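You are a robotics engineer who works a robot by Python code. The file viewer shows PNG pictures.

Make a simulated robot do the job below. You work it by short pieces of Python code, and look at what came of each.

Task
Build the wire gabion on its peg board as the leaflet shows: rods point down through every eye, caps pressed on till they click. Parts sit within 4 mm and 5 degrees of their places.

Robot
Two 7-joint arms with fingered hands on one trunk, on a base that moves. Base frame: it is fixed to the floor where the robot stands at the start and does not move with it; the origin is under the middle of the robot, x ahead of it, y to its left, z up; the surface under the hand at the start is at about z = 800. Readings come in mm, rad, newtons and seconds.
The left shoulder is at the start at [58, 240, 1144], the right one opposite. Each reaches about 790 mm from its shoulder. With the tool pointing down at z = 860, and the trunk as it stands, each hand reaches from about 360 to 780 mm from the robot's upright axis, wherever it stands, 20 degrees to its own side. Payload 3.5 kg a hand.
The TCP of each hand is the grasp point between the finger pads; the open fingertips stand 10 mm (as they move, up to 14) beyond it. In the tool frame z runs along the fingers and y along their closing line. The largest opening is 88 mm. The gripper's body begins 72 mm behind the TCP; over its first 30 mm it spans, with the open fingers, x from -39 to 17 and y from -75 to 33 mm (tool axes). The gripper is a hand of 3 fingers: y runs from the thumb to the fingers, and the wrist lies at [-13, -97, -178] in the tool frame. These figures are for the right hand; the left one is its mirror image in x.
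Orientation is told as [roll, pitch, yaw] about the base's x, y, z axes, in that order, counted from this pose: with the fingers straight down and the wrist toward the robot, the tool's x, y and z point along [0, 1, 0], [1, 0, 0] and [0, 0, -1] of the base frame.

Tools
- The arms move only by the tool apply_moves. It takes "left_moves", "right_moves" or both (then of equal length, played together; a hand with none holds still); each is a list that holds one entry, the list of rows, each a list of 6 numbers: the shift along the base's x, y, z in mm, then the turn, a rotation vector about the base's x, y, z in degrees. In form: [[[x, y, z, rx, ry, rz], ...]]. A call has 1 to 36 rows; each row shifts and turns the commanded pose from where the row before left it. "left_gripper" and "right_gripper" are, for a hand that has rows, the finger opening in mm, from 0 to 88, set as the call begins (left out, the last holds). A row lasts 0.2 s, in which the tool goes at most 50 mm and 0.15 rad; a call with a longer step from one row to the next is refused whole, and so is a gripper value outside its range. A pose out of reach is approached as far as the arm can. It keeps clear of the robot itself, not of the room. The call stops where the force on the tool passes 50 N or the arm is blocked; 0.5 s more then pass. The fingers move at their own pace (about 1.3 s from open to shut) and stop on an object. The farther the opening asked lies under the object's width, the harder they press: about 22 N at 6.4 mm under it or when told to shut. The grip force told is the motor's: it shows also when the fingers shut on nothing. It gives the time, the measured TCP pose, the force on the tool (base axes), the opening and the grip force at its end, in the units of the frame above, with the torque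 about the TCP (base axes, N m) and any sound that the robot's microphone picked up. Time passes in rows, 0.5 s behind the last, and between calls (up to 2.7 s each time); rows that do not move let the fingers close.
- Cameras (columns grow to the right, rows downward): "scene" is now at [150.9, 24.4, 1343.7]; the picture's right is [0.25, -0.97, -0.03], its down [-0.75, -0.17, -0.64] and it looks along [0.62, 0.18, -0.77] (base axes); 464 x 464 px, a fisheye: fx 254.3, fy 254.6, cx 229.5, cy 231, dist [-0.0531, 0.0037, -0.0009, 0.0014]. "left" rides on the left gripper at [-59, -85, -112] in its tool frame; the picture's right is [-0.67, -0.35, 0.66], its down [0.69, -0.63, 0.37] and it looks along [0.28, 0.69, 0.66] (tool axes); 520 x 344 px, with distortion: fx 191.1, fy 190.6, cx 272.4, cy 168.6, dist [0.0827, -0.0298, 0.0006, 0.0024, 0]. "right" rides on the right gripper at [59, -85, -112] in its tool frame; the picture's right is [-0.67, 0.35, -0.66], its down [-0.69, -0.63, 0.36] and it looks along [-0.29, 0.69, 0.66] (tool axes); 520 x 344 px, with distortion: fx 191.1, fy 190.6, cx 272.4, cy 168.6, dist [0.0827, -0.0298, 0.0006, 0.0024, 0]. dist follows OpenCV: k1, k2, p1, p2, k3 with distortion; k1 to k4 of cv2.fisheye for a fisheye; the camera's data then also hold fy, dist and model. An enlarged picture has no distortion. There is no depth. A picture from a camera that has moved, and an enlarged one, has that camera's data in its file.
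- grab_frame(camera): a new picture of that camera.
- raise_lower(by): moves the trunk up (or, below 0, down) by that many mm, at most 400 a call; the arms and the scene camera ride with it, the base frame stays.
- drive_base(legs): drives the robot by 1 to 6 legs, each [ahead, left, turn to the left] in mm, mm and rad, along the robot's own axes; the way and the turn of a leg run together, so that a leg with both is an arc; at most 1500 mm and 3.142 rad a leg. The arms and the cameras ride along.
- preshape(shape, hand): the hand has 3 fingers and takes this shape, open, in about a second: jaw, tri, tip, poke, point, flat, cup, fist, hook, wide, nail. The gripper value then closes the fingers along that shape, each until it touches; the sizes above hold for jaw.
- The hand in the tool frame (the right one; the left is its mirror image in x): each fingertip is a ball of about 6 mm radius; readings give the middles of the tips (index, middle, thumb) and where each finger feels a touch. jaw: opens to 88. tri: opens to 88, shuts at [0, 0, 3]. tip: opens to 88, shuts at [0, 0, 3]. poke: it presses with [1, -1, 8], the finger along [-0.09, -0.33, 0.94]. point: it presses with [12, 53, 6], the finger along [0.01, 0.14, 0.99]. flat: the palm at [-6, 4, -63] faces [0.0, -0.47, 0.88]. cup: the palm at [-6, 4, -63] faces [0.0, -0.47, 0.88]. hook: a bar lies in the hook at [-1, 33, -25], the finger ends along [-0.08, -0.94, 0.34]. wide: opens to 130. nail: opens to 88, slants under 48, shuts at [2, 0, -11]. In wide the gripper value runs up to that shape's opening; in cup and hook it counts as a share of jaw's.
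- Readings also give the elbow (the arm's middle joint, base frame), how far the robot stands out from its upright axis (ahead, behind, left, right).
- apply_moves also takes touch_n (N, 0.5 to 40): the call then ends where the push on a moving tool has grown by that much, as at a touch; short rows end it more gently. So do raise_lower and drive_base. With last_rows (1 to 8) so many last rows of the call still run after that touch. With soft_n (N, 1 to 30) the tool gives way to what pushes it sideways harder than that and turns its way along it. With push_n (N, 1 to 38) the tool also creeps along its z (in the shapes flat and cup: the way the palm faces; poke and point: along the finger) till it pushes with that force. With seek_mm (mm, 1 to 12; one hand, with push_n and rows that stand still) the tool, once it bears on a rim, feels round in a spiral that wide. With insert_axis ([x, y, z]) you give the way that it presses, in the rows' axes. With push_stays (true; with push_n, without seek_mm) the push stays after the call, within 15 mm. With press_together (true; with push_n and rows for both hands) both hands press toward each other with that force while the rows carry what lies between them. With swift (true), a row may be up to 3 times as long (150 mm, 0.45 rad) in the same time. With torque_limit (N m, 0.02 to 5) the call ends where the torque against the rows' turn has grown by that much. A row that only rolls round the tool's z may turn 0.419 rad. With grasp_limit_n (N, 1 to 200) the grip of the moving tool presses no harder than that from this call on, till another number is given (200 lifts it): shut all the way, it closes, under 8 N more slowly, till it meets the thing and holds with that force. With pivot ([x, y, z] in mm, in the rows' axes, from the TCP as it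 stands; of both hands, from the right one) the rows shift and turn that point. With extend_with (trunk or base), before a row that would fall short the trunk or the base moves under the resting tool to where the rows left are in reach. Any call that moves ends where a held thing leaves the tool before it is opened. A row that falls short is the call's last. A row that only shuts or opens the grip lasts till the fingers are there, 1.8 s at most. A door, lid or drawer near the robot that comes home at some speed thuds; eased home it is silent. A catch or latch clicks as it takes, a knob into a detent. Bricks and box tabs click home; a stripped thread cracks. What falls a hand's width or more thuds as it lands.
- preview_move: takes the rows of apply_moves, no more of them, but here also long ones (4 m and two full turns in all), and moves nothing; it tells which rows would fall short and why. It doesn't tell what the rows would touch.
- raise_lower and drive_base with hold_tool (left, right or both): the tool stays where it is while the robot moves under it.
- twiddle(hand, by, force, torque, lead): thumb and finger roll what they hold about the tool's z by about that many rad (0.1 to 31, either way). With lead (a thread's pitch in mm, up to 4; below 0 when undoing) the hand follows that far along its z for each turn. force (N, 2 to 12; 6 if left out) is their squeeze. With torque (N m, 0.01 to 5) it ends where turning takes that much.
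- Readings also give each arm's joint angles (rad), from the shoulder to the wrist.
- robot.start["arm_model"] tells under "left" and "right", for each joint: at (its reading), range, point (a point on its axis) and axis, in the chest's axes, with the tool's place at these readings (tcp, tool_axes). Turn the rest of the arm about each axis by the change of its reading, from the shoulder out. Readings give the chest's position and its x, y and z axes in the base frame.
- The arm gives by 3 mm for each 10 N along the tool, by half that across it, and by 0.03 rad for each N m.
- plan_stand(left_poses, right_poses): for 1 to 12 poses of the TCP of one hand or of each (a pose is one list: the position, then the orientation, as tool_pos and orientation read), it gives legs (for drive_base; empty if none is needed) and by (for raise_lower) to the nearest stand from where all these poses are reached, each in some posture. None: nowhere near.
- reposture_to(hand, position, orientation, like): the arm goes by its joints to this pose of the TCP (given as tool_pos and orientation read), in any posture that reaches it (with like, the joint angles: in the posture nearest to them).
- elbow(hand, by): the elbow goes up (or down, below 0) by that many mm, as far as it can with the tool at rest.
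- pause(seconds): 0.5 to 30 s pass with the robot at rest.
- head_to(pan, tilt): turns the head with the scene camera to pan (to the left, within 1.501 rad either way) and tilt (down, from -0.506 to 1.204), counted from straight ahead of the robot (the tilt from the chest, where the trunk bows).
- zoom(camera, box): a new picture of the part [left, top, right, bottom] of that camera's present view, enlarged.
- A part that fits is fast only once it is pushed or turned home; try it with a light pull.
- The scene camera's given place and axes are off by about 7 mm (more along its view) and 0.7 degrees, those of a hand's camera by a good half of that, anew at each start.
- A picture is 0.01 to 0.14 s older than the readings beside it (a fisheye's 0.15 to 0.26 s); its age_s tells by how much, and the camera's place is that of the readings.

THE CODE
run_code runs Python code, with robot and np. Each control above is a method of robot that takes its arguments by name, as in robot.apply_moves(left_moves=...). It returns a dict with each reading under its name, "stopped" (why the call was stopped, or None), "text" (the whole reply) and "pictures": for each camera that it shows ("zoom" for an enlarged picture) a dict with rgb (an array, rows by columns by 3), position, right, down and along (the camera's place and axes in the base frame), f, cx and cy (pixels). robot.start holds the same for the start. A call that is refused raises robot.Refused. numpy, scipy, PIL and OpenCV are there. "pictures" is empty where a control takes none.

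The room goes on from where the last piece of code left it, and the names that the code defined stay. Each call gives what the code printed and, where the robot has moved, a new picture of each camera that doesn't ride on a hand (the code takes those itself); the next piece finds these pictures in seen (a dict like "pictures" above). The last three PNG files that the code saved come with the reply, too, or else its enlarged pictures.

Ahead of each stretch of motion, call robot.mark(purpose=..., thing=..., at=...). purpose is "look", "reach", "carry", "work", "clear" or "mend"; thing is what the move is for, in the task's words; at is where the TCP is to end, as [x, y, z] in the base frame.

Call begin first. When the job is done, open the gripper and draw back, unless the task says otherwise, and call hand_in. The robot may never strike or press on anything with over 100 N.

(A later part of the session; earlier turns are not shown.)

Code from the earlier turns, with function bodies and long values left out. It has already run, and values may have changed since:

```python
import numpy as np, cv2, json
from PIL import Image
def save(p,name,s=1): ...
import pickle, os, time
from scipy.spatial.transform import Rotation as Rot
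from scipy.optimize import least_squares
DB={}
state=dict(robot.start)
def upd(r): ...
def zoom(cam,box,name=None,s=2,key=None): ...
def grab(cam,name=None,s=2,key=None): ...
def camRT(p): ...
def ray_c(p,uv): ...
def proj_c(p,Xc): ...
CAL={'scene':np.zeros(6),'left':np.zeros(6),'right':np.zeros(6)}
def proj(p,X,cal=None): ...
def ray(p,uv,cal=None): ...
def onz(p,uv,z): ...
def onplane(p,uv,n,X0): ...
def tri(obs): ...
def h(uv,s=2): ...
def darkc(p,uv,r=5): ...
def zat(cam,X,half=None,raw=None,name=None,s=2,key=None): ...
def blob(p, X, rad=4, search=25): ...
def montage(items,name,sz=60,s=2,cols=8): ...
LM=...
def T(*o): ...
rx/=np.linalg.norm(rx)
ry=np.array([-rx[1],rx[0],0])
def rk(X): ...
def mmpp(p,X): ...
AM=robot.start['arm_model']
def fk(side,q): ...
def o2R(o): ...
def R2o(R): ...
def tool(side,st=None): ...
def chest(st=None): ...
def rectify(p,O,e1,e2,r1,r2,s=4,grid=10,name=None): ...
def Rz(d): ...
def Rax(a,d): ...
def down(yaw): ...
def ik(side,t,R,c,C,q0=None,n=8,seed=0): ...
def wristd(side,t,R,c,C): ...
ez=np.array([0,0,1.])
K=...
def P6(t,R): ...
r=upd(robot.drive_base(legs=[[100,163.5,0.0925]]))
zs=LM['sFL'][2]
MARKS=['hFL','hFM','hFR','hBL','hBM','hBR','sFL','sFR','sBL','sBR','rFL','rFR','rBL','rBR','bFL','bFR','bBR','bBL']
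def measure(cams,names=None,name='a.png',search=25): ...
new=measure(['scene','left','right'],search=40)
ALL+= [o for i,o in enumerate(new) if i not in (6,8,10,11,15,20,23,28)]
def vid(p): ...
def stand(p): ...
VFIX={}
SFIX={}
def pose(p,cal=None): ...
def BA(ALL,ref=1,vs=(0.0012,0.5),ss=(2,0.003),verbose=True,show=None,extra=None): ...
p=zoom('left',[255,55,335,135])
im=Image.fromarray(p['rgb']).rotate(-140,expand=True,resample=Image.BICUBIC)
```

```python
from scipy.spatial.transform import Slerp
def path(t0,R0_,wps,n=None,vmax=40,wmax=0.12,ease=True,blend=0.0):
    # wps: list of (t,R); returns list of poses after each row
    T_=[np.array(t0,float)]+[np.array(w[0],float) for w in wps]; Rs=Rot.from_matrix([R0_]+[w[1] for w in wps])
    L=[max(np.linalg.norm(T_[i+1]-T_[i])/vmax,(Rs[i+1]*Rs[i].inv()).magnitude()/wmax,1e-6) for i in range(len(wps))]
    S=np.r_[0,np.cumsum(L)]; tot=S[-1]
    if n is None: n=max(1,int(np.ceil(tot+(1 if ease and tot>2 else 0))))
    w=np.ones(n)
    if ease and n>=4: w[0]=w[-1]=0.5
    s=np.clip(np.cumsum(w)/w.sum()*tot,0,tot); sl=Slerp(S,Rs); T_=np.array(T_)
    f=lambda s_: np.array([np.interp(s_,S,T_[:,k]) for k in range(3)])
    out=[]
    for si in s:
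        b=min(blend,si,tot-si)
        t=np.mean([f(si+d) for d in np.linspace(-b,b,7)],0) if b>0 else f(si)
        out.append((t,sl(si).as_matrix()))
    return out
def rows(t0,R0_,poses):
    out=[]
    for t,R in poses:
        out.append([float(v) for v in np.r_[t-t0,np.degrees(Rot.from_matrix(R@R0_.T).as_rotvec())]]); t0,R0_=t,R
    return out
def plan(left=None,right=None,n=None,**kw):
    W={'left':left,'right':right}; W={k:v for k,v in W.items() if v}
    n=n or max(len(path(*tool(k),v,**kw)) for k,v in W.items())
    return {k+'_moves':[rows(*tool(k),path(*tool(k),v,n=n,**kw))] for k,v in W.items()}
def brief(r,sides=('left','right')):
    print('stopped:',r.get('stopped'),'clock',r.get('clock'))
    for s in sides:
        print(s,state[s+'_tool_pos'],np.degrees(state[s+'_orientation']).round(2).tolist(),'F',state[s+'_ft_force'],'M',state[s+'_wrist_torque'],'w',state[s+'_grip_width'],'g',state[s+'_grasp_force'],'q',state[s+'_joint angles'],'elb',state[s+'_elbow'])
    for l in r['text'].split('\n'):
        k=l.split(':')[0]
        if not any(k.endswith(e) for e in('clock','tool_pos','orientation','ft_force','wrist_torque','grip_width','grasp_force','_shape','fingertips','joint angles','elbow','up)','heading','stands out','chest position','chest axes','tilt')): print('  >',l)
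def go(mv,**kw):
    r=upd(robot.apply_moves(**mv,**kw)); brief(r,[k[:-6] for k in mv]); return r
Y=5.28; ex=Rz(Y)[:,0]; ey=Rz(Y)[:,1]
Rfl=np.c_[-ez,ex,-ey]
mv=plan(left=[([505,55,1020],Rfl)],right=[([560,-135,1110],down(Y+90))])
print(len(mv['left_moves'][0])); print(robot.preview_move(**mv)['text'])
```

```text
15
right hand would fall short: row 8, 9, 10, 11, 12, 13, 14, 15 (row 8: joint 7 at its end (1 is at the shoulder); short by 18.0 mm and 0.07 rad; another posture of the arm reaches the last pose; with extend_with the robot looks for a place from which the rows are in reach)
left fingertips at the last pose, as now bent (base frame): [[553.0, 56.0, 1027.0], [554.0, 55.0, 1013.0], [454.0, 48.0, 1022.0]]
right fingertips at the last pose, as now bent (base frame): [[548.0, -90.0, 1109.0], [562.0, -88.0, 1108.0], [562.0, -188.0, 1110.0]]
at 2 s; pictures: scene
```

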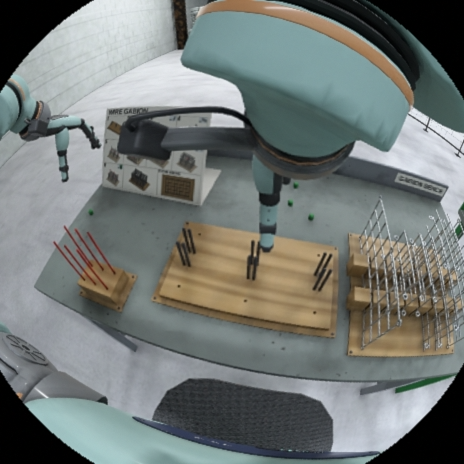

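```python
def swivel_solutions(side,t,R,c,C,n=40):
    rng=np.random.default_rng(1); rg=np.array(AM[side]['range']); tc=C.T@(np.array(t,float)-c); Rc=C.T@R; out=[]
    def f(q):
        a,B,_=fk(side,q); return np.r_[(a-tc)/100,Rot.from_matrix(B@Rc.T).as_rotvec()]
    for i in range(n):
        r=least_squares(f,rng.uniform(rg[:,0],rg[:,1]),bounds=(rg[:,0],rg[:,1]),max_nfev=40)
        if np.linalg.norm(r.fun)<0.01:
            el=c+C@fk(side,r.x)[2][3]; out.append((r.x,el,np.min(np.minimum(r.x-rg[:,0],rg[:,1]-r.x))))
    return out
c,C=chest()
t0=time.time()
for k in ['R c pick','R cL place','R w1 pick','R w1 place','R w2 place','R lid pick']:
    s_,t,R=K[k]; so=swivel_solutions(s_,t,R,c,C,30); print(k,len(so))
    for q,el,m in sorted(so,key=lambda a:(a[0][5]>0,a[1][2])): print('   ',q.round(2).tolist(),el.round().tolist(),round(m,2))
print(time.time()-t0)
```

```text
R c pick 15
    [0.73, 1.14, -0.2, 1.65, 2.53, -2.05, -0.34] [352.0, -299.0, 1062.0] 0.33
    [0.77, 1.23, -0.32, 1.65, 2.55, -1.91, -0.44] [348.0, -309.0, 1084.0] 0.32
    [1.08, 1.48, -0.89, 1.67, 2.67, -1.54, -0.76] [342.0, -321.0, 1167.0] 0.19
    [1.44, 1.55, -1.39, 1.68, 2.78, -1.37, -0.95] [343.0, -314.0, 1211.0] 0.08
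    [2.11, 0.13, 2.28, 1.67, -0.81, -2.32, -1.96] [463.0, 37.0, 1253.0] 0.28
    [-0.8, 2.56, 0.41, 1.51, -2.75, -1.22, -1.57] [356.0, -227.0, 1310.0] 0.0
    [1.07, 1.48, -0.88, 1.67, -1.38, 1.54, 1.48] [342.0, -321.0, 1166.0] 0.85
    [1.13, 1.5, -0.97, 1.67, -1.33, 1.5, 1.47] [342.0, -320.0, 1175.0] 0.84
    [1.15, 1.5, -1.0, 1.67, -1.31, 1.49, 1.47] [342.0, -320.0, 1178.0] 0.84
    [1.94, 0.01, 2.04, 1.67, 0.39, 2.84, -0.95] [469.0, 54.0, 1198.0] 0.02
    [1.99, 0.05, 2.12, 1.67, 0.52, 2.63, -0.77] [468.0, 50.0, 1215.0] 0.23
    [1.51, 1.55, -1.48, 1.68, -1.11, 1.35, 1.4] [344.0, -312.0, 1218.0] 0.83
    [2.14, 0.17, 2.34, 1.67, 0.64, 2.23, -0.46] [462.0, 31.0, 1265.0] 0.23
    [2.0, 1.51, -2.13, 1.67, -0.82, 1.21, 1.26] [351.0, -291.0, 1268.0] 0.44
    [2.28, 0.34, 2.56, 1.66, 0.64, 1.88, -0.21] [449.0, -7.0, 1314.0] 0.0
R cL place 4
    [1.94, 0.18, -1.12, 1.06, 2.22, -1.35, 0.08] [462.0, 61.0, 1221.0] 0.58
    [1.95, 0.19, -1.15, 1.06, 2.25, -1.32, 0.07] [461.0, 61.0, 1226.0] 0.59
    [2.13, 0.24, -1.48, 1.06, 2.56, -1.1, -0.12] [447.0, 60.0, 1273.0] 0.3
    [2.34, 0.22, -1.86, 1.06, -0.58, 0.94, 2.22] [417.0, 76.0, 1318.0] 0.62
R w1 pick 21
    [1.7, -0.4, 1.62, 1.94, -1.27, -1.42, 0.8] [415.0, 136.0, 1106.0] 0.0
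    [1.84, -0.38, 1.79, 1.94, -1.4, -1.27, 0.77] [416.0, 142.0, 1138.0] 0.02
    [1.13, 1.38, -0.88, 1.93, 2.37, -2.83, -2.77] [365.0, -306.0, 1156.0] 0.03
    [2.08, -0.3, 2.11, 1.93, -1.67, -1.0, 0.75] [415.0, 141.0, 1201.0] 0.1
    [2.14, 1.4, -2.19, 1.93, 2.03, -1.87, 3.0] [367.0, -266.0, 1293.0] 0.0
    [2.15, 1.4, -2.2, 1.93, 2.03, -1.87, 3.0] [367.0, -265.0, 1294.0] 0.0
    [2.15, 1.4, -2.21, 1.93, 2.03, -1.86, 3.0] [368.0, -265.0, 1295.0] 0.0
    [2.15, 1.4, -2.21, 1.93, 2.03, -1.86, 3.0] [368.0, -265.0, 1295.0] 0.01
    [2.15, 1.4, -2.21, 1.93, 2.03, -1.86, 3.0] [368.0, -265.0, 1295.0] 0.01
    [2.16, 1.39, -2.22, 1.93, 2.03, -1.85, 2.99] [368.0, -264.0, 1296.0] 0.01
    [-0.78, 2.55, 0.64, 1.78, 2.12, -1.64, 2.82] [353.0, -224.0, 1316.0] 0.02
    [-0.76, 2.56, 0.62, 1.79, 2.13, -1.61, 2.81] [353.0, -221.0, 1318.0] 0.0
    [-0.76, 2.56, 0.62, 1.79, 2.13, -1.61, 2.81] [353.0, -221.0, 1319.0] 0.0
    [-0.76, 2.57, 0.62, 1.78, 2.13, -1.61, 2.81] [354.0, -220.0, 1319.0] 0.0
    [0.93, 0.01, 0.56, 1.92, 0.77, 2.82, 2.42] [404.0, -20.0, 945.0] 0.04
    [0.93, 0.0, 0.57, 1.92, 0.78, 2.81, 2.43] [404.0, -19.0, 945.0] 0.05
    [1.43, -0.37, 1.28, 1.94, 1.07, 1.72, 3.0] [414.0, 111.0, 1048.0] 0.01
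    [1.41, 1.46, -1.25, 1.94, -2.86, 2.45, -1.77] [364.0, -302.0, 1200.0] 0.0
    [1.45, 1.47, -1.3, 1.94, -2.82, 2.41, -1.74] [364.0, -301.0, 1206.0] 0.04
    [-0.79, 2.54, 0.66, 1.78, -2.01, 1.65, -1.31] [353.0, -226.0, 1314.0] 0.02
    [2.31, 1.31, -2.45, 1.92, -2.14, 1.69, -1.24] [370.0, -243.0, 1322.0] 0.12
R w1 place 14
    [1.11, -0.31, -0.21, 1.5, 0.58, -2.38, 1.41] [383.0, 100.0, 988.0] 0.1
    [1.17, -0.12, -0.4, 1.5, 0.91, -2.44, 1.67] [417.0, 63.0, 1000.0] 0.28
    [1.17, -0.11, -0.41, 1.5, 0.92, -2.44, 1.68] [419.0, 61.0, 1001.0] 0.29
    [1.32, 0.13, -0.69, 1.51, 1.24, -2.35, 1.91] [460.0, 15.0, 1044.0] 0.51
    [1.48, 0.29, -0.93, 1.52, 1.41, -2.14, 2.0] [482.0, -12.0, 1097.0] 0.69
    [1.73, 0.43, -1.28, 1.53, 1.54, -1.81, 2.04] [490.0, -25.0, 1176.0] 0.83
    [1.77, 0.44, -1.33, 1.53, 1.56, -1.76, 2.04] [489.0, -24.0, 1189.0] 0.84
    [1.77, 0.44, -1.34, 1.53, 1.56, -1.75, 2.04] [489.0, -24.0, 1190.0] 0.84
    [1.78, 0.44, -1.35, 1.53, 1.57, -1.74, 2.04] [489.0, -24.0, 1192.0] 0.84
    [2.09, 0.45, -1.75, 1.53, 1.69, -1.34, 2.02] [467.0, -4.0, 1274.0] 0.82
    [2.28, 0.38, -2.01, 1.53, 1.8, -1.07, 1.97] [440.0, 25.0, 1317.0] 0.56
    [1.09, -0.4, -0.12, 1.5, 1.85, 2.31, 2.71] [365.0, 119.0, 987.0] 0.0
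    [2.03, 0.46, -1.68, 1.53, -2.28, 1.41, -1.92] [473.0, -9.0, 1261.0] 0.58
    [2.65, 0.04, -2.57, 1.51, -0.97, 0.46, -1.85] [350.0, 122.0, 1357.0] 0.0
R w2 place 11
    [1.62, 0.33, -1.15, 2.1, 2.03, -2.63, 2.99] [487.0, -7.0, 1137.0] 0.01
    [1.62, 0.33, -1.15, 2.1, 2.02, -2.62, 2.98] [487.0, -7.0, 1138.0] 0.02
    [1.93, 0.43, -1.41, 2.1, 1.85, -2.06, 2.78] [480.0, -7.0, 1235.0] 0.22
    [1.98, 0.44, -1.45, 2.1, 1.84, -1.98, 2.76] [476.0, -6.0, 1249.0] 0.24
    [2.09, 0.45, -1.54, 2.1, 1.81, -1.82, 2.72] [464.0, -0.0, 1280.0] 0.28
    [2.17, 0.45, -1.6, 2.1, 1.8, -1.72, 2.7] [455.0, 4.0, 1299.0] 0.3
    [2.37, 0.42, -1.77, 2.1, 1.78, -1.43, 2.64] [421.0, 22.0, 1347.0] 0.36
    [2.96, 0.12, -2.23, 2.08, 1.85, -0.57, 2.41] [265.0, 111.0, 1418.0] 0.01
    [1.54, 0.29, -1.09, 2.09, 2.71, 2.86, -2.6] [483.0, -3.0, 1112.0] 0.01
    [1.98, 0.44, -1.44, 2.1, -2.61, 1.98, -1.69] [476.0, -7.0, 1248.0] 0.25
    [2.03, 0.44, -1.49, 2.1, -2.55, 1.91, -1.63] [471.0, -4.0, 1263.0] 0.32
R lid pick 14
    [0.61, 0.7, 1.16, 0.69, 2.49, -2.64, 1.04] [335.0, -249.0, 963.0] 0.22
    [0.64, 0.68, 1.24, 0.69, 2.48, -2.74, 1.12] [342.0, -245.0, 964.0] 0.12
    [0.65, 0.68, 1.27, 0.7, 2.48, -2.77, 1.14] [343.0, -244.0, 965.0] 0.09
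    [0.44, 0.83, 0.63, 0.68, 2.77, -2.21, 0.69] [301.0, -279.0, 969.0] 0.09
    [0.48, 1.26, -0.78, 0.69, -2.36, -1.89, 0.11] [294.0, -328.0, 1049.0] 0.5
    [0.59, 1.32, -1.12, 0.69, -2.1, -1.92, 0.04] [305.0, -328.0, 1065.0] 0.66
    [1.11, 1.24, -2.49, 0.68, -0.96, -2.34, 0.05] [365.0, -300.0, 1096.0] 0.08
    [0.61, 0.68, 1.17, 0.72, -2.86, 2.64, 1.99] [335.0, -246.0, 960.0] 0.01
    [0.41, 1.2, -0.51, 0.68, -0.64, 1.88, 2.12] [288.0, -325.0, 1035.0] 0.65
    [0.42, 1.21, -0.55, 0.68, -0.6, 1.88, 2.11] [288.0, -325.0, 1037.0] 0.65
    [0.69, 1.33, -1.37, 0.7, -0.07, 1.97, 1.86] [314.0, -326.0, 1075.0] 0.66
    [0.72, 1.34, -1.43, 0.7, -0.03, 1.98, 1.84] [317.0, -326.0, 1077.0] 0.66
    [0.77, 1.34, -1.57, 0.7, 0.03, 2.01, 1.79] [322.0, -324.0, 1082.0] 0.66
    [0.84, 1.34, -1.73, 0.7, 0.12, 2.05, 1.74] [330.0, -321.0, 1086.0] 0.66
29.813401222229004
at 2 s; pictures: none, as the robot has not moved
```

```python
def prev(side,wps,**kw):
    mv=plan(**{side:wps},**kw); r=robot.preview_move(**mv); print(len(mv[side+'_moves'][0]),r['text']); return mv
prev('left',[([505,55,1020],Rfl),([515,-10,925],Rfl),([515,10,1040],Rfl),([515,335,990],down(Y-90)),([515,335,840],down(Y-90))],vmax=90,wmax=0.25)
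for k in ['L floor pick','L floor place','L rod','L rodBR','L rodFL']:
    s_,t,R=K[k]; so=swivel_solutions(s_,t,R,c,C,20); print(k,len(so))
    for q,el,m in sorted(so,key=lambda a:(a[0][5]>0,a[1][2])): 
        if m>0.1: print('   ',q.round(2).tolist(),el.round().tolist(),round(m,2))
```

```text
20 every row is in reach
left fingertips at the last pose, as now bent (base frame): [[514.0, 284.0, 840.0], [528.0, 284.0, 839.0], [510.0, 383.0, 841.0]]
L floor pick 6
    [0.39, -0.06, -0.83, 1.69, 0.05, -0.37, 1.83] [219.0, 373.0, 857.0] 0.34
    [0.4, -0.05, -0.84, 1.69, 0.01, -0.37, 1.9] [223.0, 376.0, 857.0] 0.36
    [0.96, 0.26, -1.37, 1.71, -0.57, -0.79, -2.9] [362.0, 441.0, 944.0] 0.11
    [1.2, 0.28, -1.59, 1.71, -0.5, -1.01, -2.56] [404.0, 433.0, 999.0] 0.44
    [1.22, 0.28, -1.62, 1.71, -0.48, -1.04, -2.52] [408.0, 430.0, 1006.0] 0.48
    [0.18, -0.29, -0.63, 1.68, -2.71, 0.47, -2.42] [163.0, 310.0, 860.0] 0.11
L floor place 7
    [1.47, 1.11, -1.68, 1.89, 2.16, -0.65, -0.68] [357.0, 626.0, 1159.0] 0.63
    [1.49, 1.11, -1.71, 1.89, 2.17, -0.63, -0.69] [358.0, 625.0, 1162.0] 0.63
    [1.55, 1.1, -1.79, 1.89, 2.22, -0.58, -0.75] [362.0, 620.0, 1173.0] 0.63
    [0.57, 0.51, -0.3, 1.86, -2.59, 1.97, 1.69] [276.0, 548.0, 914.0] 0.27
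    [0.59, 0.57, -0.35, 1.86, -2.51, 1.89, 1.75] [279.0, 560.0, 923.0] 0.35
    [0.79, 0.89, -0.74, 1.87, -2.05, 1.39, 2.04] [303.0, 622.0, 1003.0] 0.64
L rod 15
    [0.2, 0.74, 0.81, 2.27, 2.1, -2.64, 1.16] [151.0, 630.0, 934.0] 0.22
    [1.83, 0.18, 1.87, 2.3, -0.19, -2.35, -1.17] [449.0, 407.0, 1187.0] 0.21
    [1.9, 0.21, 1.91, 2.3, -0.31, -2.23, -1.29] [446.0, 407.0, 1210.0] 0.21
    [2.09, 0.3, 2.04, 2.3, -0.58, -1.91, -1.56] [431.0, 414.0, 1271.0] 0.22
    [0.74, 2.41, -1.08, 2.29, 1.87, -0.34, 0.41] [65.0, 634.0, 1338.0] 0.16
    [2.45, 0.55, 2.25, 2.28, -0.96, -1.32, -1.95] [365.0, 453.0, 1374.0] 0.23
    [2.75, 0.81, 2.35, 2.27, -1.2, -0.84, -2.2] [281.0, 507.0, 1424.0] 0.21
    [2.26, 0.4, 2.15, 2.29, 1.39, 1.65, 0.4] [407.0, 427.0, 1321.0] 0.22
L rodBR 7
    [2.11, 0.41, -1.2, 1.27, 1.95, -1.97, 1.94] [423.0, 389.0, 1290.0] 0.82
    [2.37, 0.46, -1.63, 1.27, 2.14, -1.58, 1.78] [386.0, 380.0, 1353.0] 0.6
    [2.4, 0.45, -1.68, 1.27, 2.17, -1.53, 1.76] [381.0, 377.0, 1359.0] 0.57
    [2.01, 0.36, -1.03, 1.27, -2.74, 2.14, -2.63] [433.0, 384.0, 1263.0] 0.13
    [2.28, 0.46, -1.49, 1.27, -2.11, 1.7, -2.34] [400.0, 386.0, 1334.0] 0.66
L rodFL 3
    [1.5, 1.43, -0.45, 2.34, 2.47, -2.3, 2.1] [276.0, 672.0, 1231.0] 0.17
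    [-0.27, 2.2, 1.09, 2.23, -1.78, 1.55, -2.46] [169.0, 648.0, 1326.0] 0.29
at 2 s; pictures: scene
```

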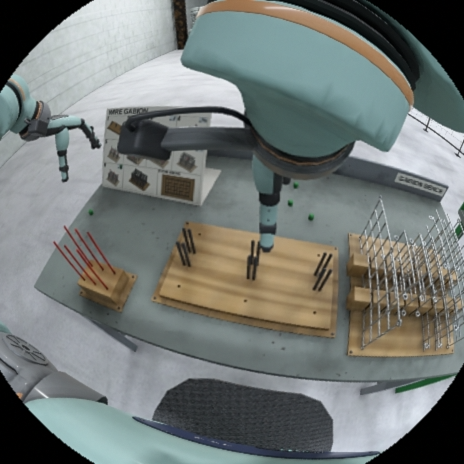

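```python
robot.mark(purpose='reach',thing='cross panel',at=[560,-135,1120])
r=upd(robot.reposture_to(hand='right',position=[560,-135,1120],orientation=R2o(down(Y+90)).tolist(),like=[1.3,1.5,-1.1,1.67,-1.3,1.5,1.47])); brief(r)
if not r['stopped']:
    robot.mark(purpose='reach',thing='floor panel',at=[505,60,1020])
    mv=plan(left=[([505,60,1020],Rfl)]); print(robot.preview_move(**mv)['text'])
    r=go(mv,left_gripper=56); print(state['left_fingertips'],state['chest position'])
```

```text
stopped: None clock 5.9
left [476.7, 578.7, 1143.0] [0.06, 0.0, 5.33] F [-0.1, -0.3, -0.9] M [0.03, -0.02, 0.03] w 87.5 g 0.0 q [0.297, 1.717, 0.407, 2.075, 2.128, -1.744, 1.176] elb [147.6, 710.0, 1201.8]
right [559.3, -134.7, 1121.6] [0.0, 0.06, 95.45] F [0.1, 0.3, -0.1] M [0.01, -0.01, 0.0] w 87.6 g 0.1 q [1.475, 1.656, -1.051, 1.611, -1.304, 1.854, 1.381] elb [314.4, -323.7, 1233.3]
every row is in reach
left fingertips at the last pose, as now bent (base frame): [[551.0, 62.0, 1026.0], [553.0, 61.0, 1012.0], [453.0, 54.0, 1021.0]]
stopped: None clock 9.9
left [503.1, 60.0, 1019.9] [-90.07, -0.34, 5.44] F [-0.9, -0.1, 0.0] M [0.06, 0.02, 0.0] w 57.3 g 0.0 q [0.522, 0.201, -0.805, 2.112, 0.216, -0.737, 2.14] elb [260.2, 448.7, 873.0]
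  > left joints allow a turn about the tool's z of: [5.236, -1.047]
[[-4.9, 33.3, 3.8], [9.5, 34.0, 3.2], [0.1, -35.6, 2.3]] [109.3, 167.5, 1148.0]
at 10 s; pictures: scene
```

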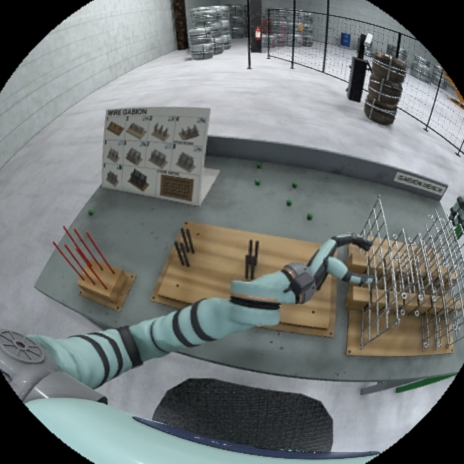

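```python
new=measure(['scene','left','right'],search=40)
for i,(n,k,u,s) in enumerate(new): print(i,n,DB[k]['cam'],u-proj(DB[k],LM[n])[0])
grab('left','b.png',key='l2');grab('right','c.png',key='r2');
```

```text
0 hFL scene [-1.6 -0.8]
1 hFR scene [-2.3 -1.3]
2 hBL scene [-1.4 -0.4]
3 sFL scene [-1.2 -0.7]
4 sFR scene [-2.4 -1.4]
5 sBL scene [-0.9 -0.9]
6 rFL scene [-2.1 -1.3]
7 rFR scene [-1.3 -0.8]
8 rBR scene [10.9 23.1]
9 bFL scene [ 0.1 -0.7]
10 bFR scene [-1.4 -1.2]
11 bBR scene [-1.7 -0.4]
12 bBL scene [-25.5   2.5]
13 hFL right [ 31.7 -17. ]
14 hFM right [-12.3  16.9]
15 hFR right [-18.6  23.5]
16 hBL right [-7.1 14.8]
17 hBM right [ 31.1 -24.4]
18 hBR right [-13.4  26. ]
19 sFL right [-15.5  32.3]
20 sBR right [-13.7  29.4]
21 bFR right [-20.8  -6. ]
22 bBR right [-8.9 15.1]
23 bBL right [-5.4 16.3]
at 10 s; pictures: a.png, b.png, c.png
```

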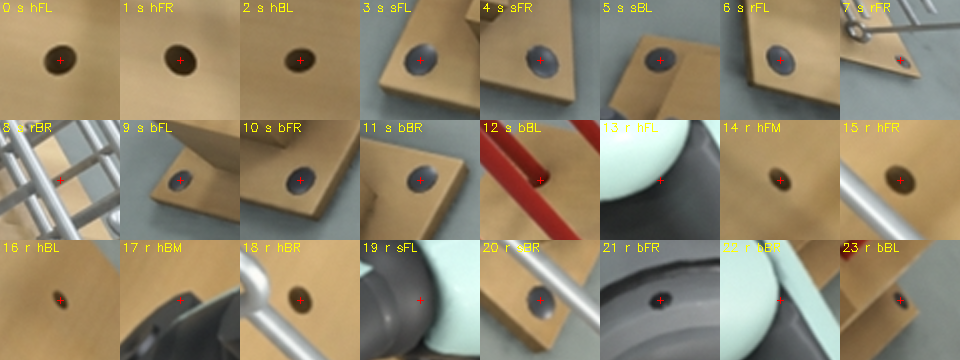

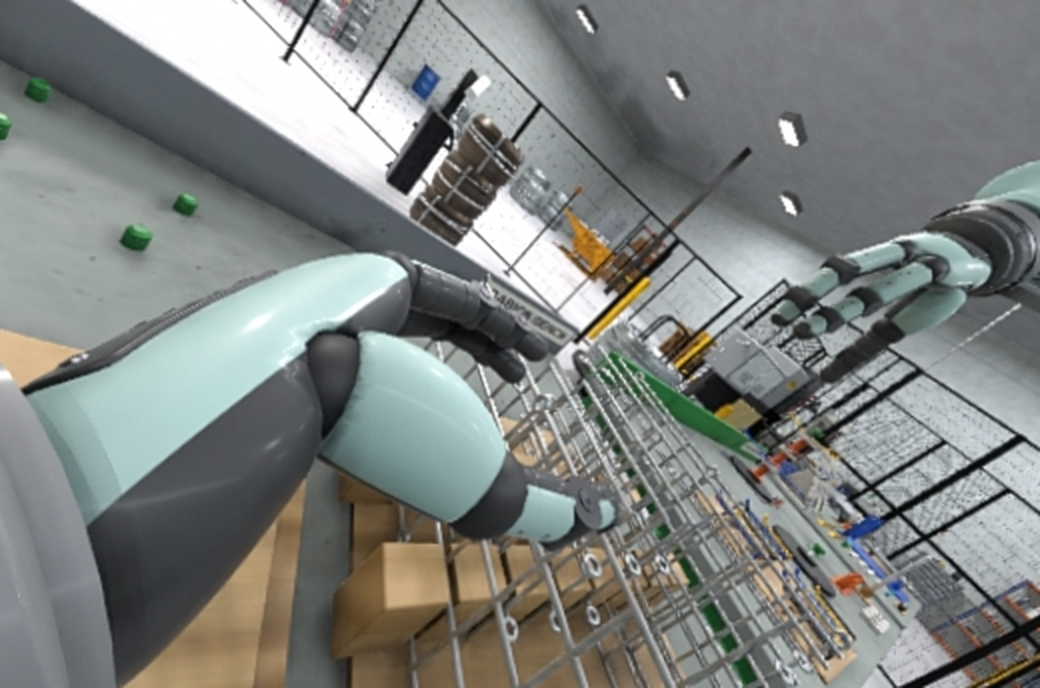

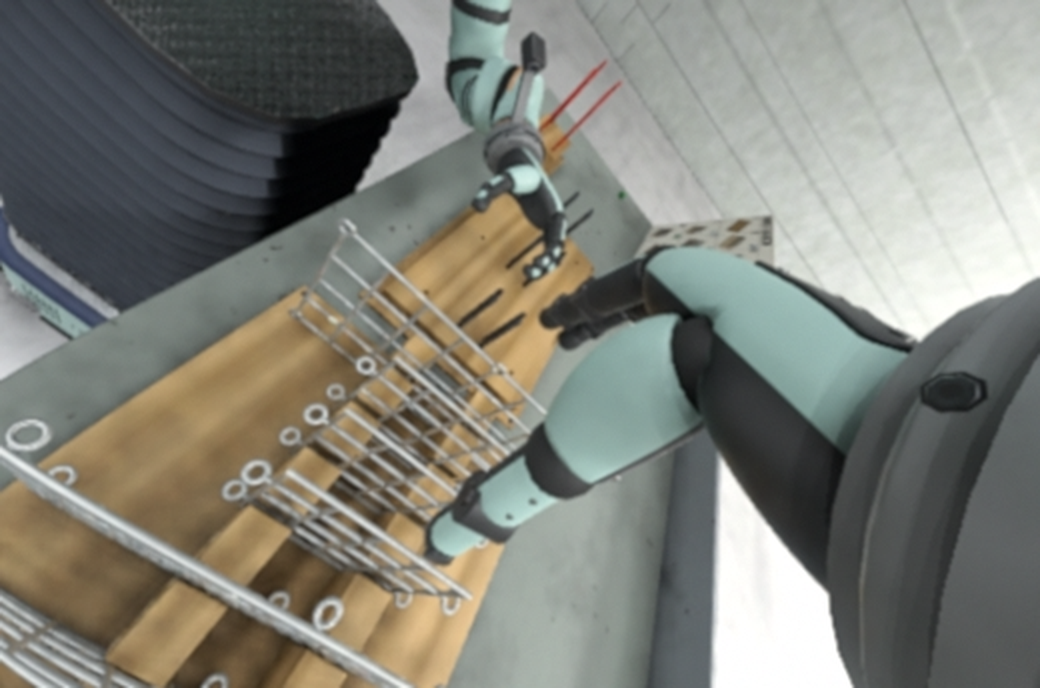

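```python
ALL+=[o for i,o in enumerate(new) if i in (0,1,2,3,4,5,6,7,9,10,11,14,15,16,18,20)]
s=BA(ALL)
def gblob(p,X,search=60):
    a=np.asarray(p['rgb']).astype(float); m=((a[...,1]-np.maximum(a[...,0],a[...,2]))>0.22*a[...,1]+4).astype(np.uint8)
    m=cv2.morphologyEx(m,cv2.MORPH_OPEN,np.ones((2,2),np.uint8))
    u=proj(p,X)[0]; n,lab,st,ce=cv2.connectedComponentsWithStats(m); rp=6/mmpp(p,X); best=None
    for i in range(1,n):
        if not 0.5*np.pi*rp*rp<st[i,4]<6*np.pi*rp*rp: continue
        d=np.linalg.norm(ce[i]-u)
        if d<search and (best is None or d<best[0]): best=(d,i)
    if best is None: return None
    cs,_=cv2.findContours((lab==best[1]).astype(np.uint8),cv2.RETR_EXTERNAL,cv2.CHAIN_APPROX_NONE); mk=np.zeros_like(m); cv2.fillConvexPoly(mk,cv2.convexHull(cs[0]),1)
    yy,xx=np.nonzero(mk); return np.array([xx.mean(),yy.mean()])
LM['c6']=onz(DB['s0rod'],h((599,251)),LM['c1'][2])[0]
def measure(cams,names=None,name='a.png',search=25):
    out=[];items=[]
    for cam in cams:
        raw=grab(cam); R,t=pose(raw)
        for n in names or MARKS:
            X=LM[n]; d=(X-t)@R
            if d[2]<0.5*np.linalg.norm(d): continue
            p=zat(cam,X,raw=raw)
            if p is None: continue
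            u=gblob(p,X,search*1.5) if n[0]=='c' else blob(p,X,4,search)
            if u is not None:
                out.append((n,p['key'],u,{'h':0.4,'c':1.0}.get(n[0],0.8))); items.append((p,u,'%d %s %s'%(len(out)-1,cam[0],n)))
            else: del DB[p['key']]
    if items: montage(items,name)
    print([(i,n,(u-proj(DB[k],LM[n])[0]).round(1).tolist()) for i,(n,k,u,s) in enumerate(out)])
    return out
new=measure(['scene','left','right'],['c1','c2','c3','c4','c5','c6'],search=40)
zoom('left',[170,160,420,344],'b.png',key='l2a'); zoom('right',[120,70,300,220],'c.png',key='r2a');
```

```text
obs rms 0.43782864774810004 outliers []
scene [-0.29, 0.3, 0.09] [-3.1 -2.3 -4. ]
left [0.09, 0.08, -0.26] [-0.4  0.7  8. ]
right [0.08, -0.15, -0.05] [7.3 1.9 0.6]
view fix mrad/mm rms [0.3 0.3 0.3] [0.2 0.3 0.5] stands {0: [-0.2, -1.7, -0.1]}
hFL [452.1 426.  821.7] [1.3 1.5 3. ]
hFR [481.8 106.6 821.7] [0.9 0.8 3. ]
hBL [612.  440.9 821.7] [1.1 1.4 3. ]
hBR [641.6 121.4 821.7] [0.7 0.6 3. ]
sFL [405.3 474.1 808. ] [1.5 1.7 3.1]
rFL [409.4  -3.9 808. ] [1.2 1.  3.1]
rBL [752.1  28.  808. ] [1.  0.9 3.1]
pM1 [525.7 278.5 916.7] [1.2 1.1 2.9]
size 320.7993823549725 160.52157240594238
[(0, 'c1', [1.7, 2.8]), (1, 'c2', [1.8, 1.9]), (2, 'c3', [1.2, 2.1]), (3, 'c4', [0.9, 1.6]), (4, 'c5', [0.7, 2.1]), (5, 'c6', [2.0, 1.3]), (6, 'c1', [-2.9, 23.9]), (7, 'c2', [-14.2, 17.0]), (8, 'c3', [-20.6, 19.1]), (9, 'c5', [-16.0, 14.7]), (10, 'c6', [1.1, 1.1])]
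at 10 s; pictures: a.png, b.png, c.png
```

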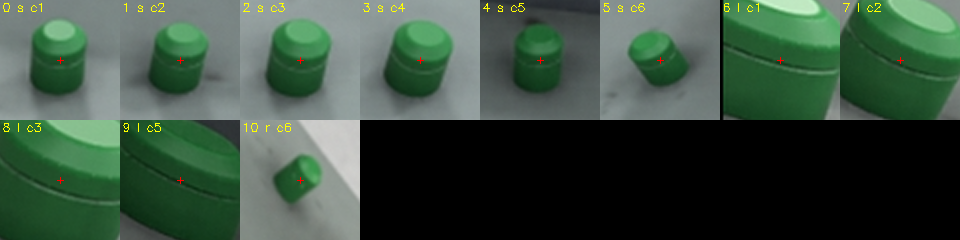

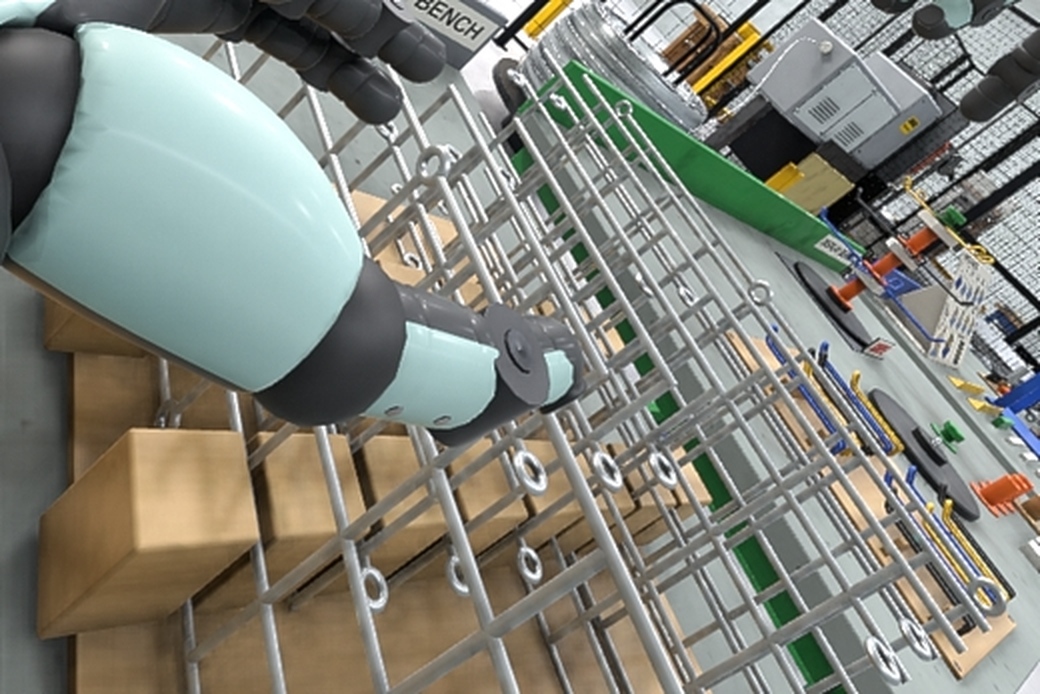

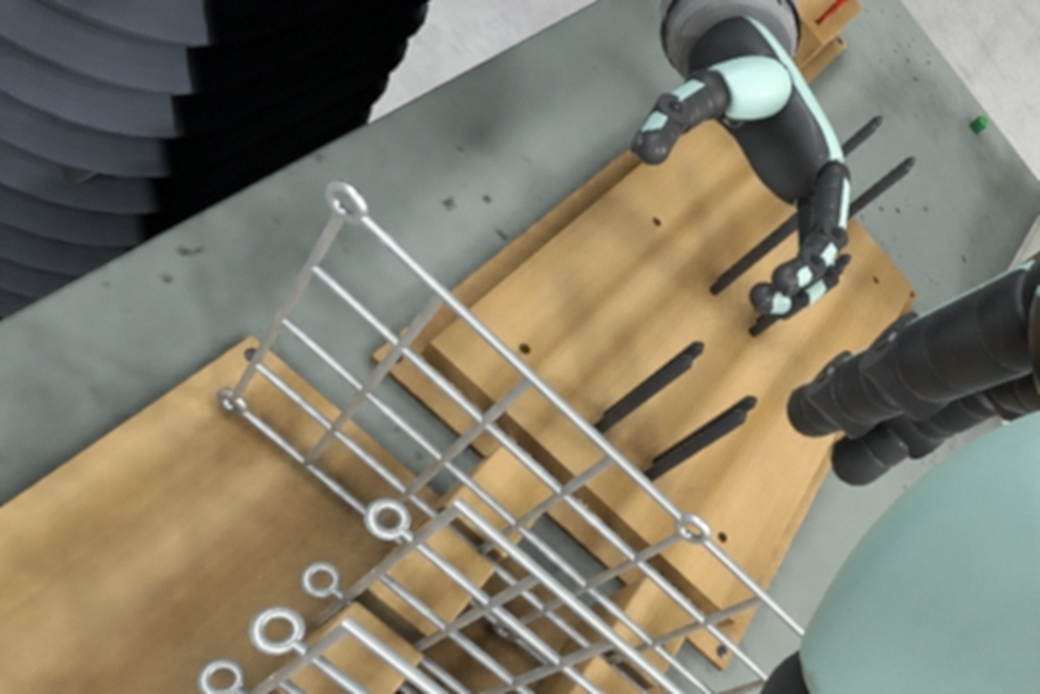

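```python
ALL+=[(n,k,u,s_ if DB[k]['cam']!='left' else 2.5) for n,k,u,s_ in new]
def size_c(L): return np.array([(np.linalg.norm(L['hFL']-L['hFR'])-320)/0.1,(np.linalg.norm(L['hFL']-L['hBL'])-160)/0.1])
s=BA(ALL,extra=size_c)
def tips(side,st=None):
    st=st or state; t,R=tool(side,st); return t+np.array(st[side+'_fingertips'])@R.T
def overlay(p,segs=(),circ=(),pts=(),s=2,name=None,col=(255,0,0)):
    im=cv2.resize(np.asarray(p['rgb']).astype(np.uint8),None,fx=s,fy=s,interpolation=cv2.INTER_CUBIC)
    f=lambda X: np.round(((proj(p,X)+0.5)*s-0.5)*16).astype(np.int32)
    R,t=pose(p)
    ok=lambda X: np.all(((np.array(X).reshape(-1,3)-t)@R)[:,2]>15)
    for L in segs:
        if ok(L): cv2.polylines(im,[np.clip(f(L),-1e6,1e6).astype(np.int32)],False,col,1,cv2.LINE_AA,4)
    for X,r_ in circ:
        if not ok(X): continue
        d=np.array(X)-t; d/=np.linalg.norm(d); a=np.cross(d,[0.3,0.5,0.8]); a/=np.linalg.norm(a); b=np.cross(d,a); th=np.linspace(0,2*np.pi,40)[:,None]
        cv2.polylines(im,[f(X+r_*(np.cos(th)*a+np.sin(th)*b))],False,(255,255,0),1,cv2.LINE_AA,4)
    for X in pts:
        if ok(X): cv2.drawMarker(im,tuple(int(v) for v in f(X)[0]//16),(0,255,0),cv2.MARKER_CROSS,9,1)
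    if name: Image.fromarray(im).save(name)
    return im
def sheet(ims,name,cols=2):
    H=max(i.shape[0] for i in ims); W=max(i.shape[1] for i in ims); ims=[np.pad(i,((0,H-i.shape[0]),(0,W-i.shape[1]),(0,0))) for i in ims]
    while len(ims)%cols: ims.append(np.zeros_like(ims[0]))
    Image.fromarray(np.vstack([np.hstack(ims[i:i+cols]) for i in range(0,len(ims),cols)])).save(name)
ims=[];TP={}
for cam,sd,hw in [('scene','left',39),('right','left',50),('left','left',110),('left','right',60),('right','right',130)]:
    tp=tips(sd); p=zat(cam,tp[[0,2]].mean(0),half=hw); TP[cam,sd]=p
    ims.append(overlay(p,circ=[(x,6) for x in tp],s=1.5))
sheet(ims[:4],'a.png'); sheet(ims[4:],'b.png',1)
```

```text
obs rms 0.5127956462381527 outliers []
scene [-0.29, 0.4, 0.24] [-2.9 -1.1 -0.4]
left [0.21, 0.14, -0.1] [ 1.7 -0.1 10.9]
right [-0.05, -0.11, 0.07] [5.6 2.2 3.5]
view fix mrad/mm rms [0.2 0.3 0.4] [0.2 0.3 0.5] stands {0: [-0.3, -0.8, -0.1]}
hFL [453.7 425.5 819.5] [0.9 0.8 1. ]
hFR [482.2 106.7 819.5] [0.6 0.7 1. ]
hBL [613.1 439.7 819.5] [0.9 0.6 1. ]
hBR [641.6 121.  819.5] [0.7 0.6 1. ]
sFL [407.1 473.6 805.8] [0.9 0.9 1.1]
rFL [409.6  -3.2 805.9] [0.7 0.9 1.1]
rBL [751.4  27.6 805.9] [0.9 0.7 1.1]
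pM1 [526.5 278.  914.3] [1.1 0.9 1.2]
size 319.9794167988635 160.04348923960762
at 10 s; pictures: a.png, b.png
```

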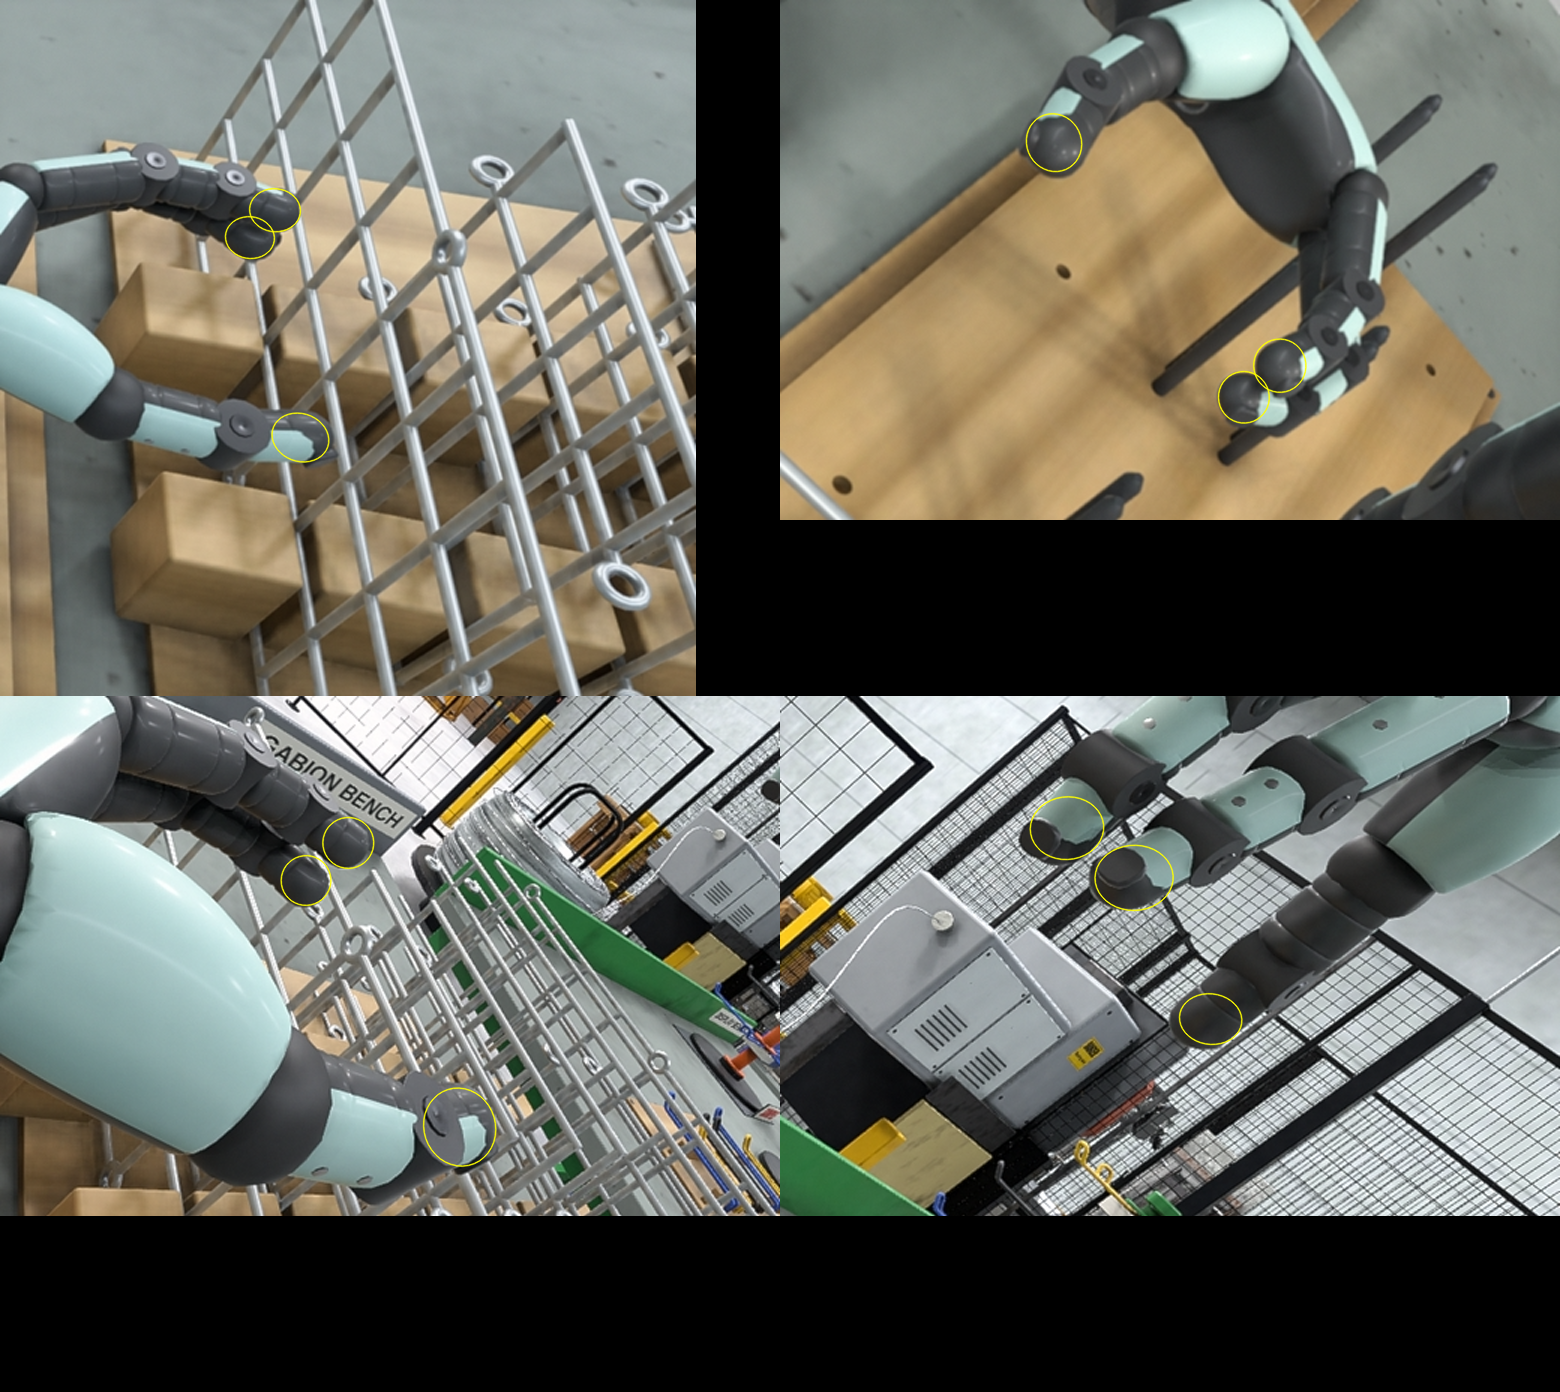

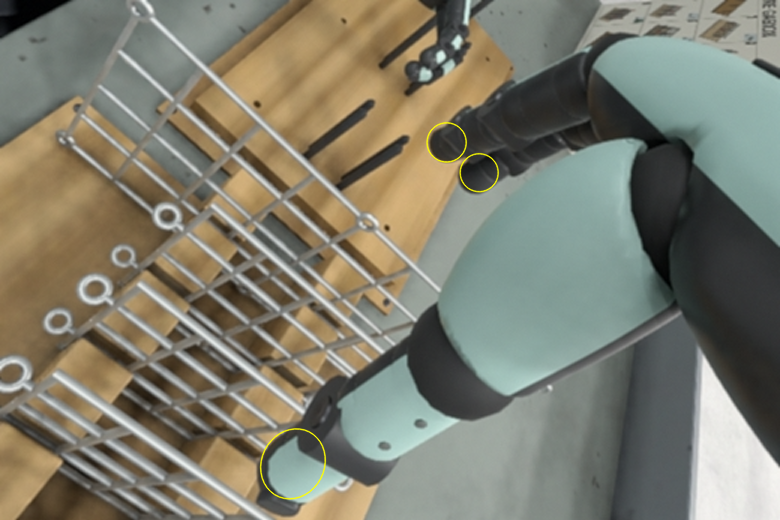

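```python
def frames():
    global BC,ex,ey,Y,RC,rx,ry,YR
    H=np.array([LM[n] for n in MARKS[:6]]); BC=H.mean(0); ey=(LM['hFL']+LM['hBL']-LM['hFR']-LM['hBR']); ey[2]=0; ey/=np.linalg.norm(ey); ex=np.cross(ey,ez); Y=np.degrees(np.arctan2(ex[1],ex[0]))
    a=LM['rBL']-LM['rFL']; b=LM['rFL']-LM['rFR']; YR=(np.degrees(np.arctan2(a[1],a[0]))+np.degrees(np.arctan2(-b[0],b[1])))/2; rx=Rz(YR)[:,0]; ry=Rz(YR)[:,1]; RC=(LM['rBL']+LM['rFR'])/2
    print('board',BC,round(Y,2),'rack',RC,round(YR,2))
frames()
def rk(X): d=np.array(X)-RC; return np.array([d@rx,d@ry,d[2]])
def bd(X): d=np.array(X)-BC; return np.stack([d@ex,d@ey,d[...,2]],-1)
def B(a,b,z): return BC+a*ex+b*ey+z*ez
for n in sorted(LM):
    if n[0] in 'pcb': print(n,LM[n],bd(LM[n]))
for n,o in {'floor top near eye':[('s0r1',(360,402)),('r0r1',(431,540)),('r2a',(346,200))],'floor bot near eye':[('s0r1',(213,840)),('r0r1',(242,611)),('r2a',(232,401))],
 'floor top mid':[('s0r4',(333,397)),('r2a',(692,528)),('l2a',(433,162))],
 'floor bot far eye':[('l0r1',(228,331)),('r0r1',(497,184))],
 'c1 near top eye':[('s0r1',(575,223)),('r0r1',(539,470)),('r2a',(387,520)),('l2a',(530,471))],'c2 near top eye':[('s0r1',(842,248)),('r2a',(277,631)),('l2a',(606,469))],'c3 near top eye':[('s0r2',(232,191)),('l2a',(663,468))],
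 'c2 near low eye':[('s0r1',(712,474)),('r0r1',(513,562)),('r2a',(220,678))],'c1 near low eye':[('s0r1',(473,448)),('r2a',(321,579)),('l2a',(373,588))],
 'c1 top near corner':[('s0r1',(626,42)),('r2a',(457,507))],'c2 top near corner':[('s0r1',(906,68)),('r2a',(347,627))],
 'w1 near low eye':[('s0r2',(310,640)),('r0r2',(164,399))],'w2 near low eye':[('s0r2',(500,663)),('r0r2',(269,465))],
 'w1 near top eye':[('s0r2',(524,420)),('r0r2',(428,382)),('l2a',(882,659))],'w2 near top eye':[('s0r2',(758,445)),('r0r2',(541,460)),('l2a',(916,638))],
 'w1 h0':[('s0r2',(318,702)),('r0r2',(139,438))],'w1 h1':[('s0r2',(355,668)),('r0r2',(182,435))],'w1 h2':[('s0r2',(422,606)),('r0r2',(257,437))],'w1 h3':[('s0r2',(497,537)),('r0r2',(347,430))],
 'w1 h4':[('s0r2',(583,455)),('r0r2',(448,428))],'w1 h5':[('s0r2',(640,402)),('r0r2',(514,422))],
 'w2 h0':[('s0r2',(505,726)),('r0r2',(241,500))],'w2 h1':[('s0r2',(548,693)),('r0r2',(286,501))],'w2 h2':[('s0r2',(628,631)),('r0r2',(366,503))],'w2 h3':[('s0r2',(718,561)),('r0r2',(458,502))],
 'w2 h4':[('s0r2',(821,479)),('r0r2',(560,503))],'w2 h5':[('s0r2',(891,426)),('r0r2',(628,505))],
 'lid near low':[('s0r2',(696,718)),('r0r2',(348,538))],'lid mid top':[('s0r3',(841,598)),('r0r2',(762,75)),('l2a',(760,292))],'lid near top':[('s0r6',(675,640)),('r0r2',(731,554)),('l2a',(986,598))]}.items():
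    X,e=T(*o); print(n,X,e,rk(X))
```

```text
board [547.6 273.2 819.5] 5.12 rack [ 596.6 -163.9  805.9] 5.19
bBL [416.8 676.7 825. ] [-94.3 413.5   5.5]
bBR [438.4 557.8 805.9] [-83.4 293.2 -13.7]
bFL [333.3 682.8 805.8] [-177.   427.   -13.7]
bFR [345.2 549.5 805.8] [-177.   293.2  -13.7]
c1 [883.5 344.2 807.8] [340.8  40.7 -11.7]
c2 [911.1 223.5 808. ] [357.6 -82.  -11.5]
c3 [819.5 227.6 808. ] [266.8 -69.8 -11.6]
c4 [781.2 156.7 808. ] [ 222.3 -136.9  -11.6]
c5 [979.3 364.8 808. ] [438.1  52.7 -11.5]
c6 [591.8 851.2 807.9] [ 95.6 571.7 -11.6]
pL1 [512.  436.7 914.3] [-20.9 166.   94.8]
pL2 [513.9 423.2 914.3] [-20.2 152.4  94.7]
pL3 [551.4 440.1 914.3] [ 18.6 165.8  94.8]
pL4 [552.8 426.5 914.3] [ 18.8 152.2  94.8]
pM1 [526.5 278.  914.3] [-20.6   6.6  94.7]
pM2 [527.5 264.5 914.3] [-20.9  -7.   94.8]
pM3 [565.3 281.4 914.2] [18.3  6.5 94.7]
pM4 [566.5 267.4 914.3] [18.3 -7.5 94.7]
pR1 [540.6 118.8 914.2] [ -20.8 -153.2   94.7]
pR2 [542.  105.4 914.2] [ -20.6 -166.6   94.7]
pR3 [579.8 122.7 914.2] [  18.6 -152.8   94.7]
pR4 [581.1 109.2 914.2] [  18.7 -166.4   94.7]
floor top near eye [423.6 -29.2 973. ] [0.1 0.3 0.2] [-160.1  149.8  167.2]
floor bot near eye [423.2 -29.  811. ] [1.3 0.6 0.9] [-160.6  150.1    5.1]
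floor top mid [584.3 -14.5 972.9] [1.1 1.1 0.6] [  1.3 149.9 167. ]
floor bot far eye [743.8  -0.7 810.5] [0.3 0.3] [161.3 149.2   4.6]
c1 near top eye [509.2 -74.2 927.3] [0.1 0.4 0.3 0.3] [-79.   97.3 121.4]
c2 near top eye [ 513.7 -123.9  927.1] [0.4 0.3 0.4] [-78.9  47.4 121.3]
c3 near top eye [ 517.8 -168.9  927.6] [0.1 0.1] [-78.9   2.2 121.7]
c2 near low eye [ 512.5 -122.4  848.3] [0.1 0.2 0.1] [-80.   48.9  42.4]
c1 near low eye [508.4 -72.4 847.9] [0.1 0.1 0.2] [-79.5  99.1  42. ]
c1 top near corner [520.8 -73.9 966.9] [0.5 0.5] [-67.3  96.5 161. ]
c2 top near corner [ 525.4 -123.6  966.9] [0.2 0.2] [-67.3  46.5 161. ]
w1 near low eye [ 441.7 -218.6  830.2] [0. 0.] [-159.2  -40.4   24.3]
w2 near low eye [ 445.8 -267.8  831.4] [0.1 0.1] [-159.6  -89.8   25.5]
w1 near top eye [ 441.6 -216.2  950.6] [0.3 0.3 0.3] [-159.1  -38.1  144.8]
w2 near top eye [ 445.9 -265.7  951.1] [0.2 0.3 0.3] [-159.4  -87.7  145.3]
w1 h0 [ 433.8 -227.8  810.7] [0.4 0.4] [-167.9  -48.9    4.8]
w1 h1 [ 435.  -228.7  832.3] [0.3 0.3] [-166.8  -49.9   26.4]
w1 h2 [ 432.8 -226.4  874.1] [0.5 0.5] [-168.8  -47.4   68.2]
w1 h3 [ 434.7 -227.8  910.9] [0.2 0.2] [-167.  -49.  105.]
w1 h4 [ 433.4 -225.7  953.1] [0.2 0.2] [-168.2  -46.8  147.2]
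w1 h5 [ 435.  -226.8  974.9] [0.5 0.5] [-166.7  -48.   169. ]
w2 h0 [ 439.3 -278.7  808.8] [0.4 0.4] [-167.1 -100.     2.9]
w2 h1 [ 438.8 -277.9  833.1] [0.4 0.4] [-167.5  -99.3   27.2]
w2 h2 [ 438.4 -277.   872.9] [0. 0.] [-167.8  -98.3   67. ]
w2 h3 [ 439.1 -277.1  911.8] [0.3 0.3] [-167.1  -98.5  106. ]
w2 h4 [ 438.8 -275.8  952.4] [0. 0.] [-167.3  -97.2  146.6]
w2 h5 [ 438.2 -275.2  976.8] [0.1 0.1] [-167.9  -96.5  170.9]
lid near low [ 451.2 -327.9  812.6] [0.2 0.2] [-159.7 -150.2    6.7]
lid mid top [ 611.8 -314.3  972. ] [0.4 0.2 0.3] [   1.5 -151.2  166.1]
lid near top [ 451.6 -329.6  971. ] [0.5 0.6 1. ] [-159.4 -151.9  165.1]
at 10 s; pictures: none, as the robot has not moved
```

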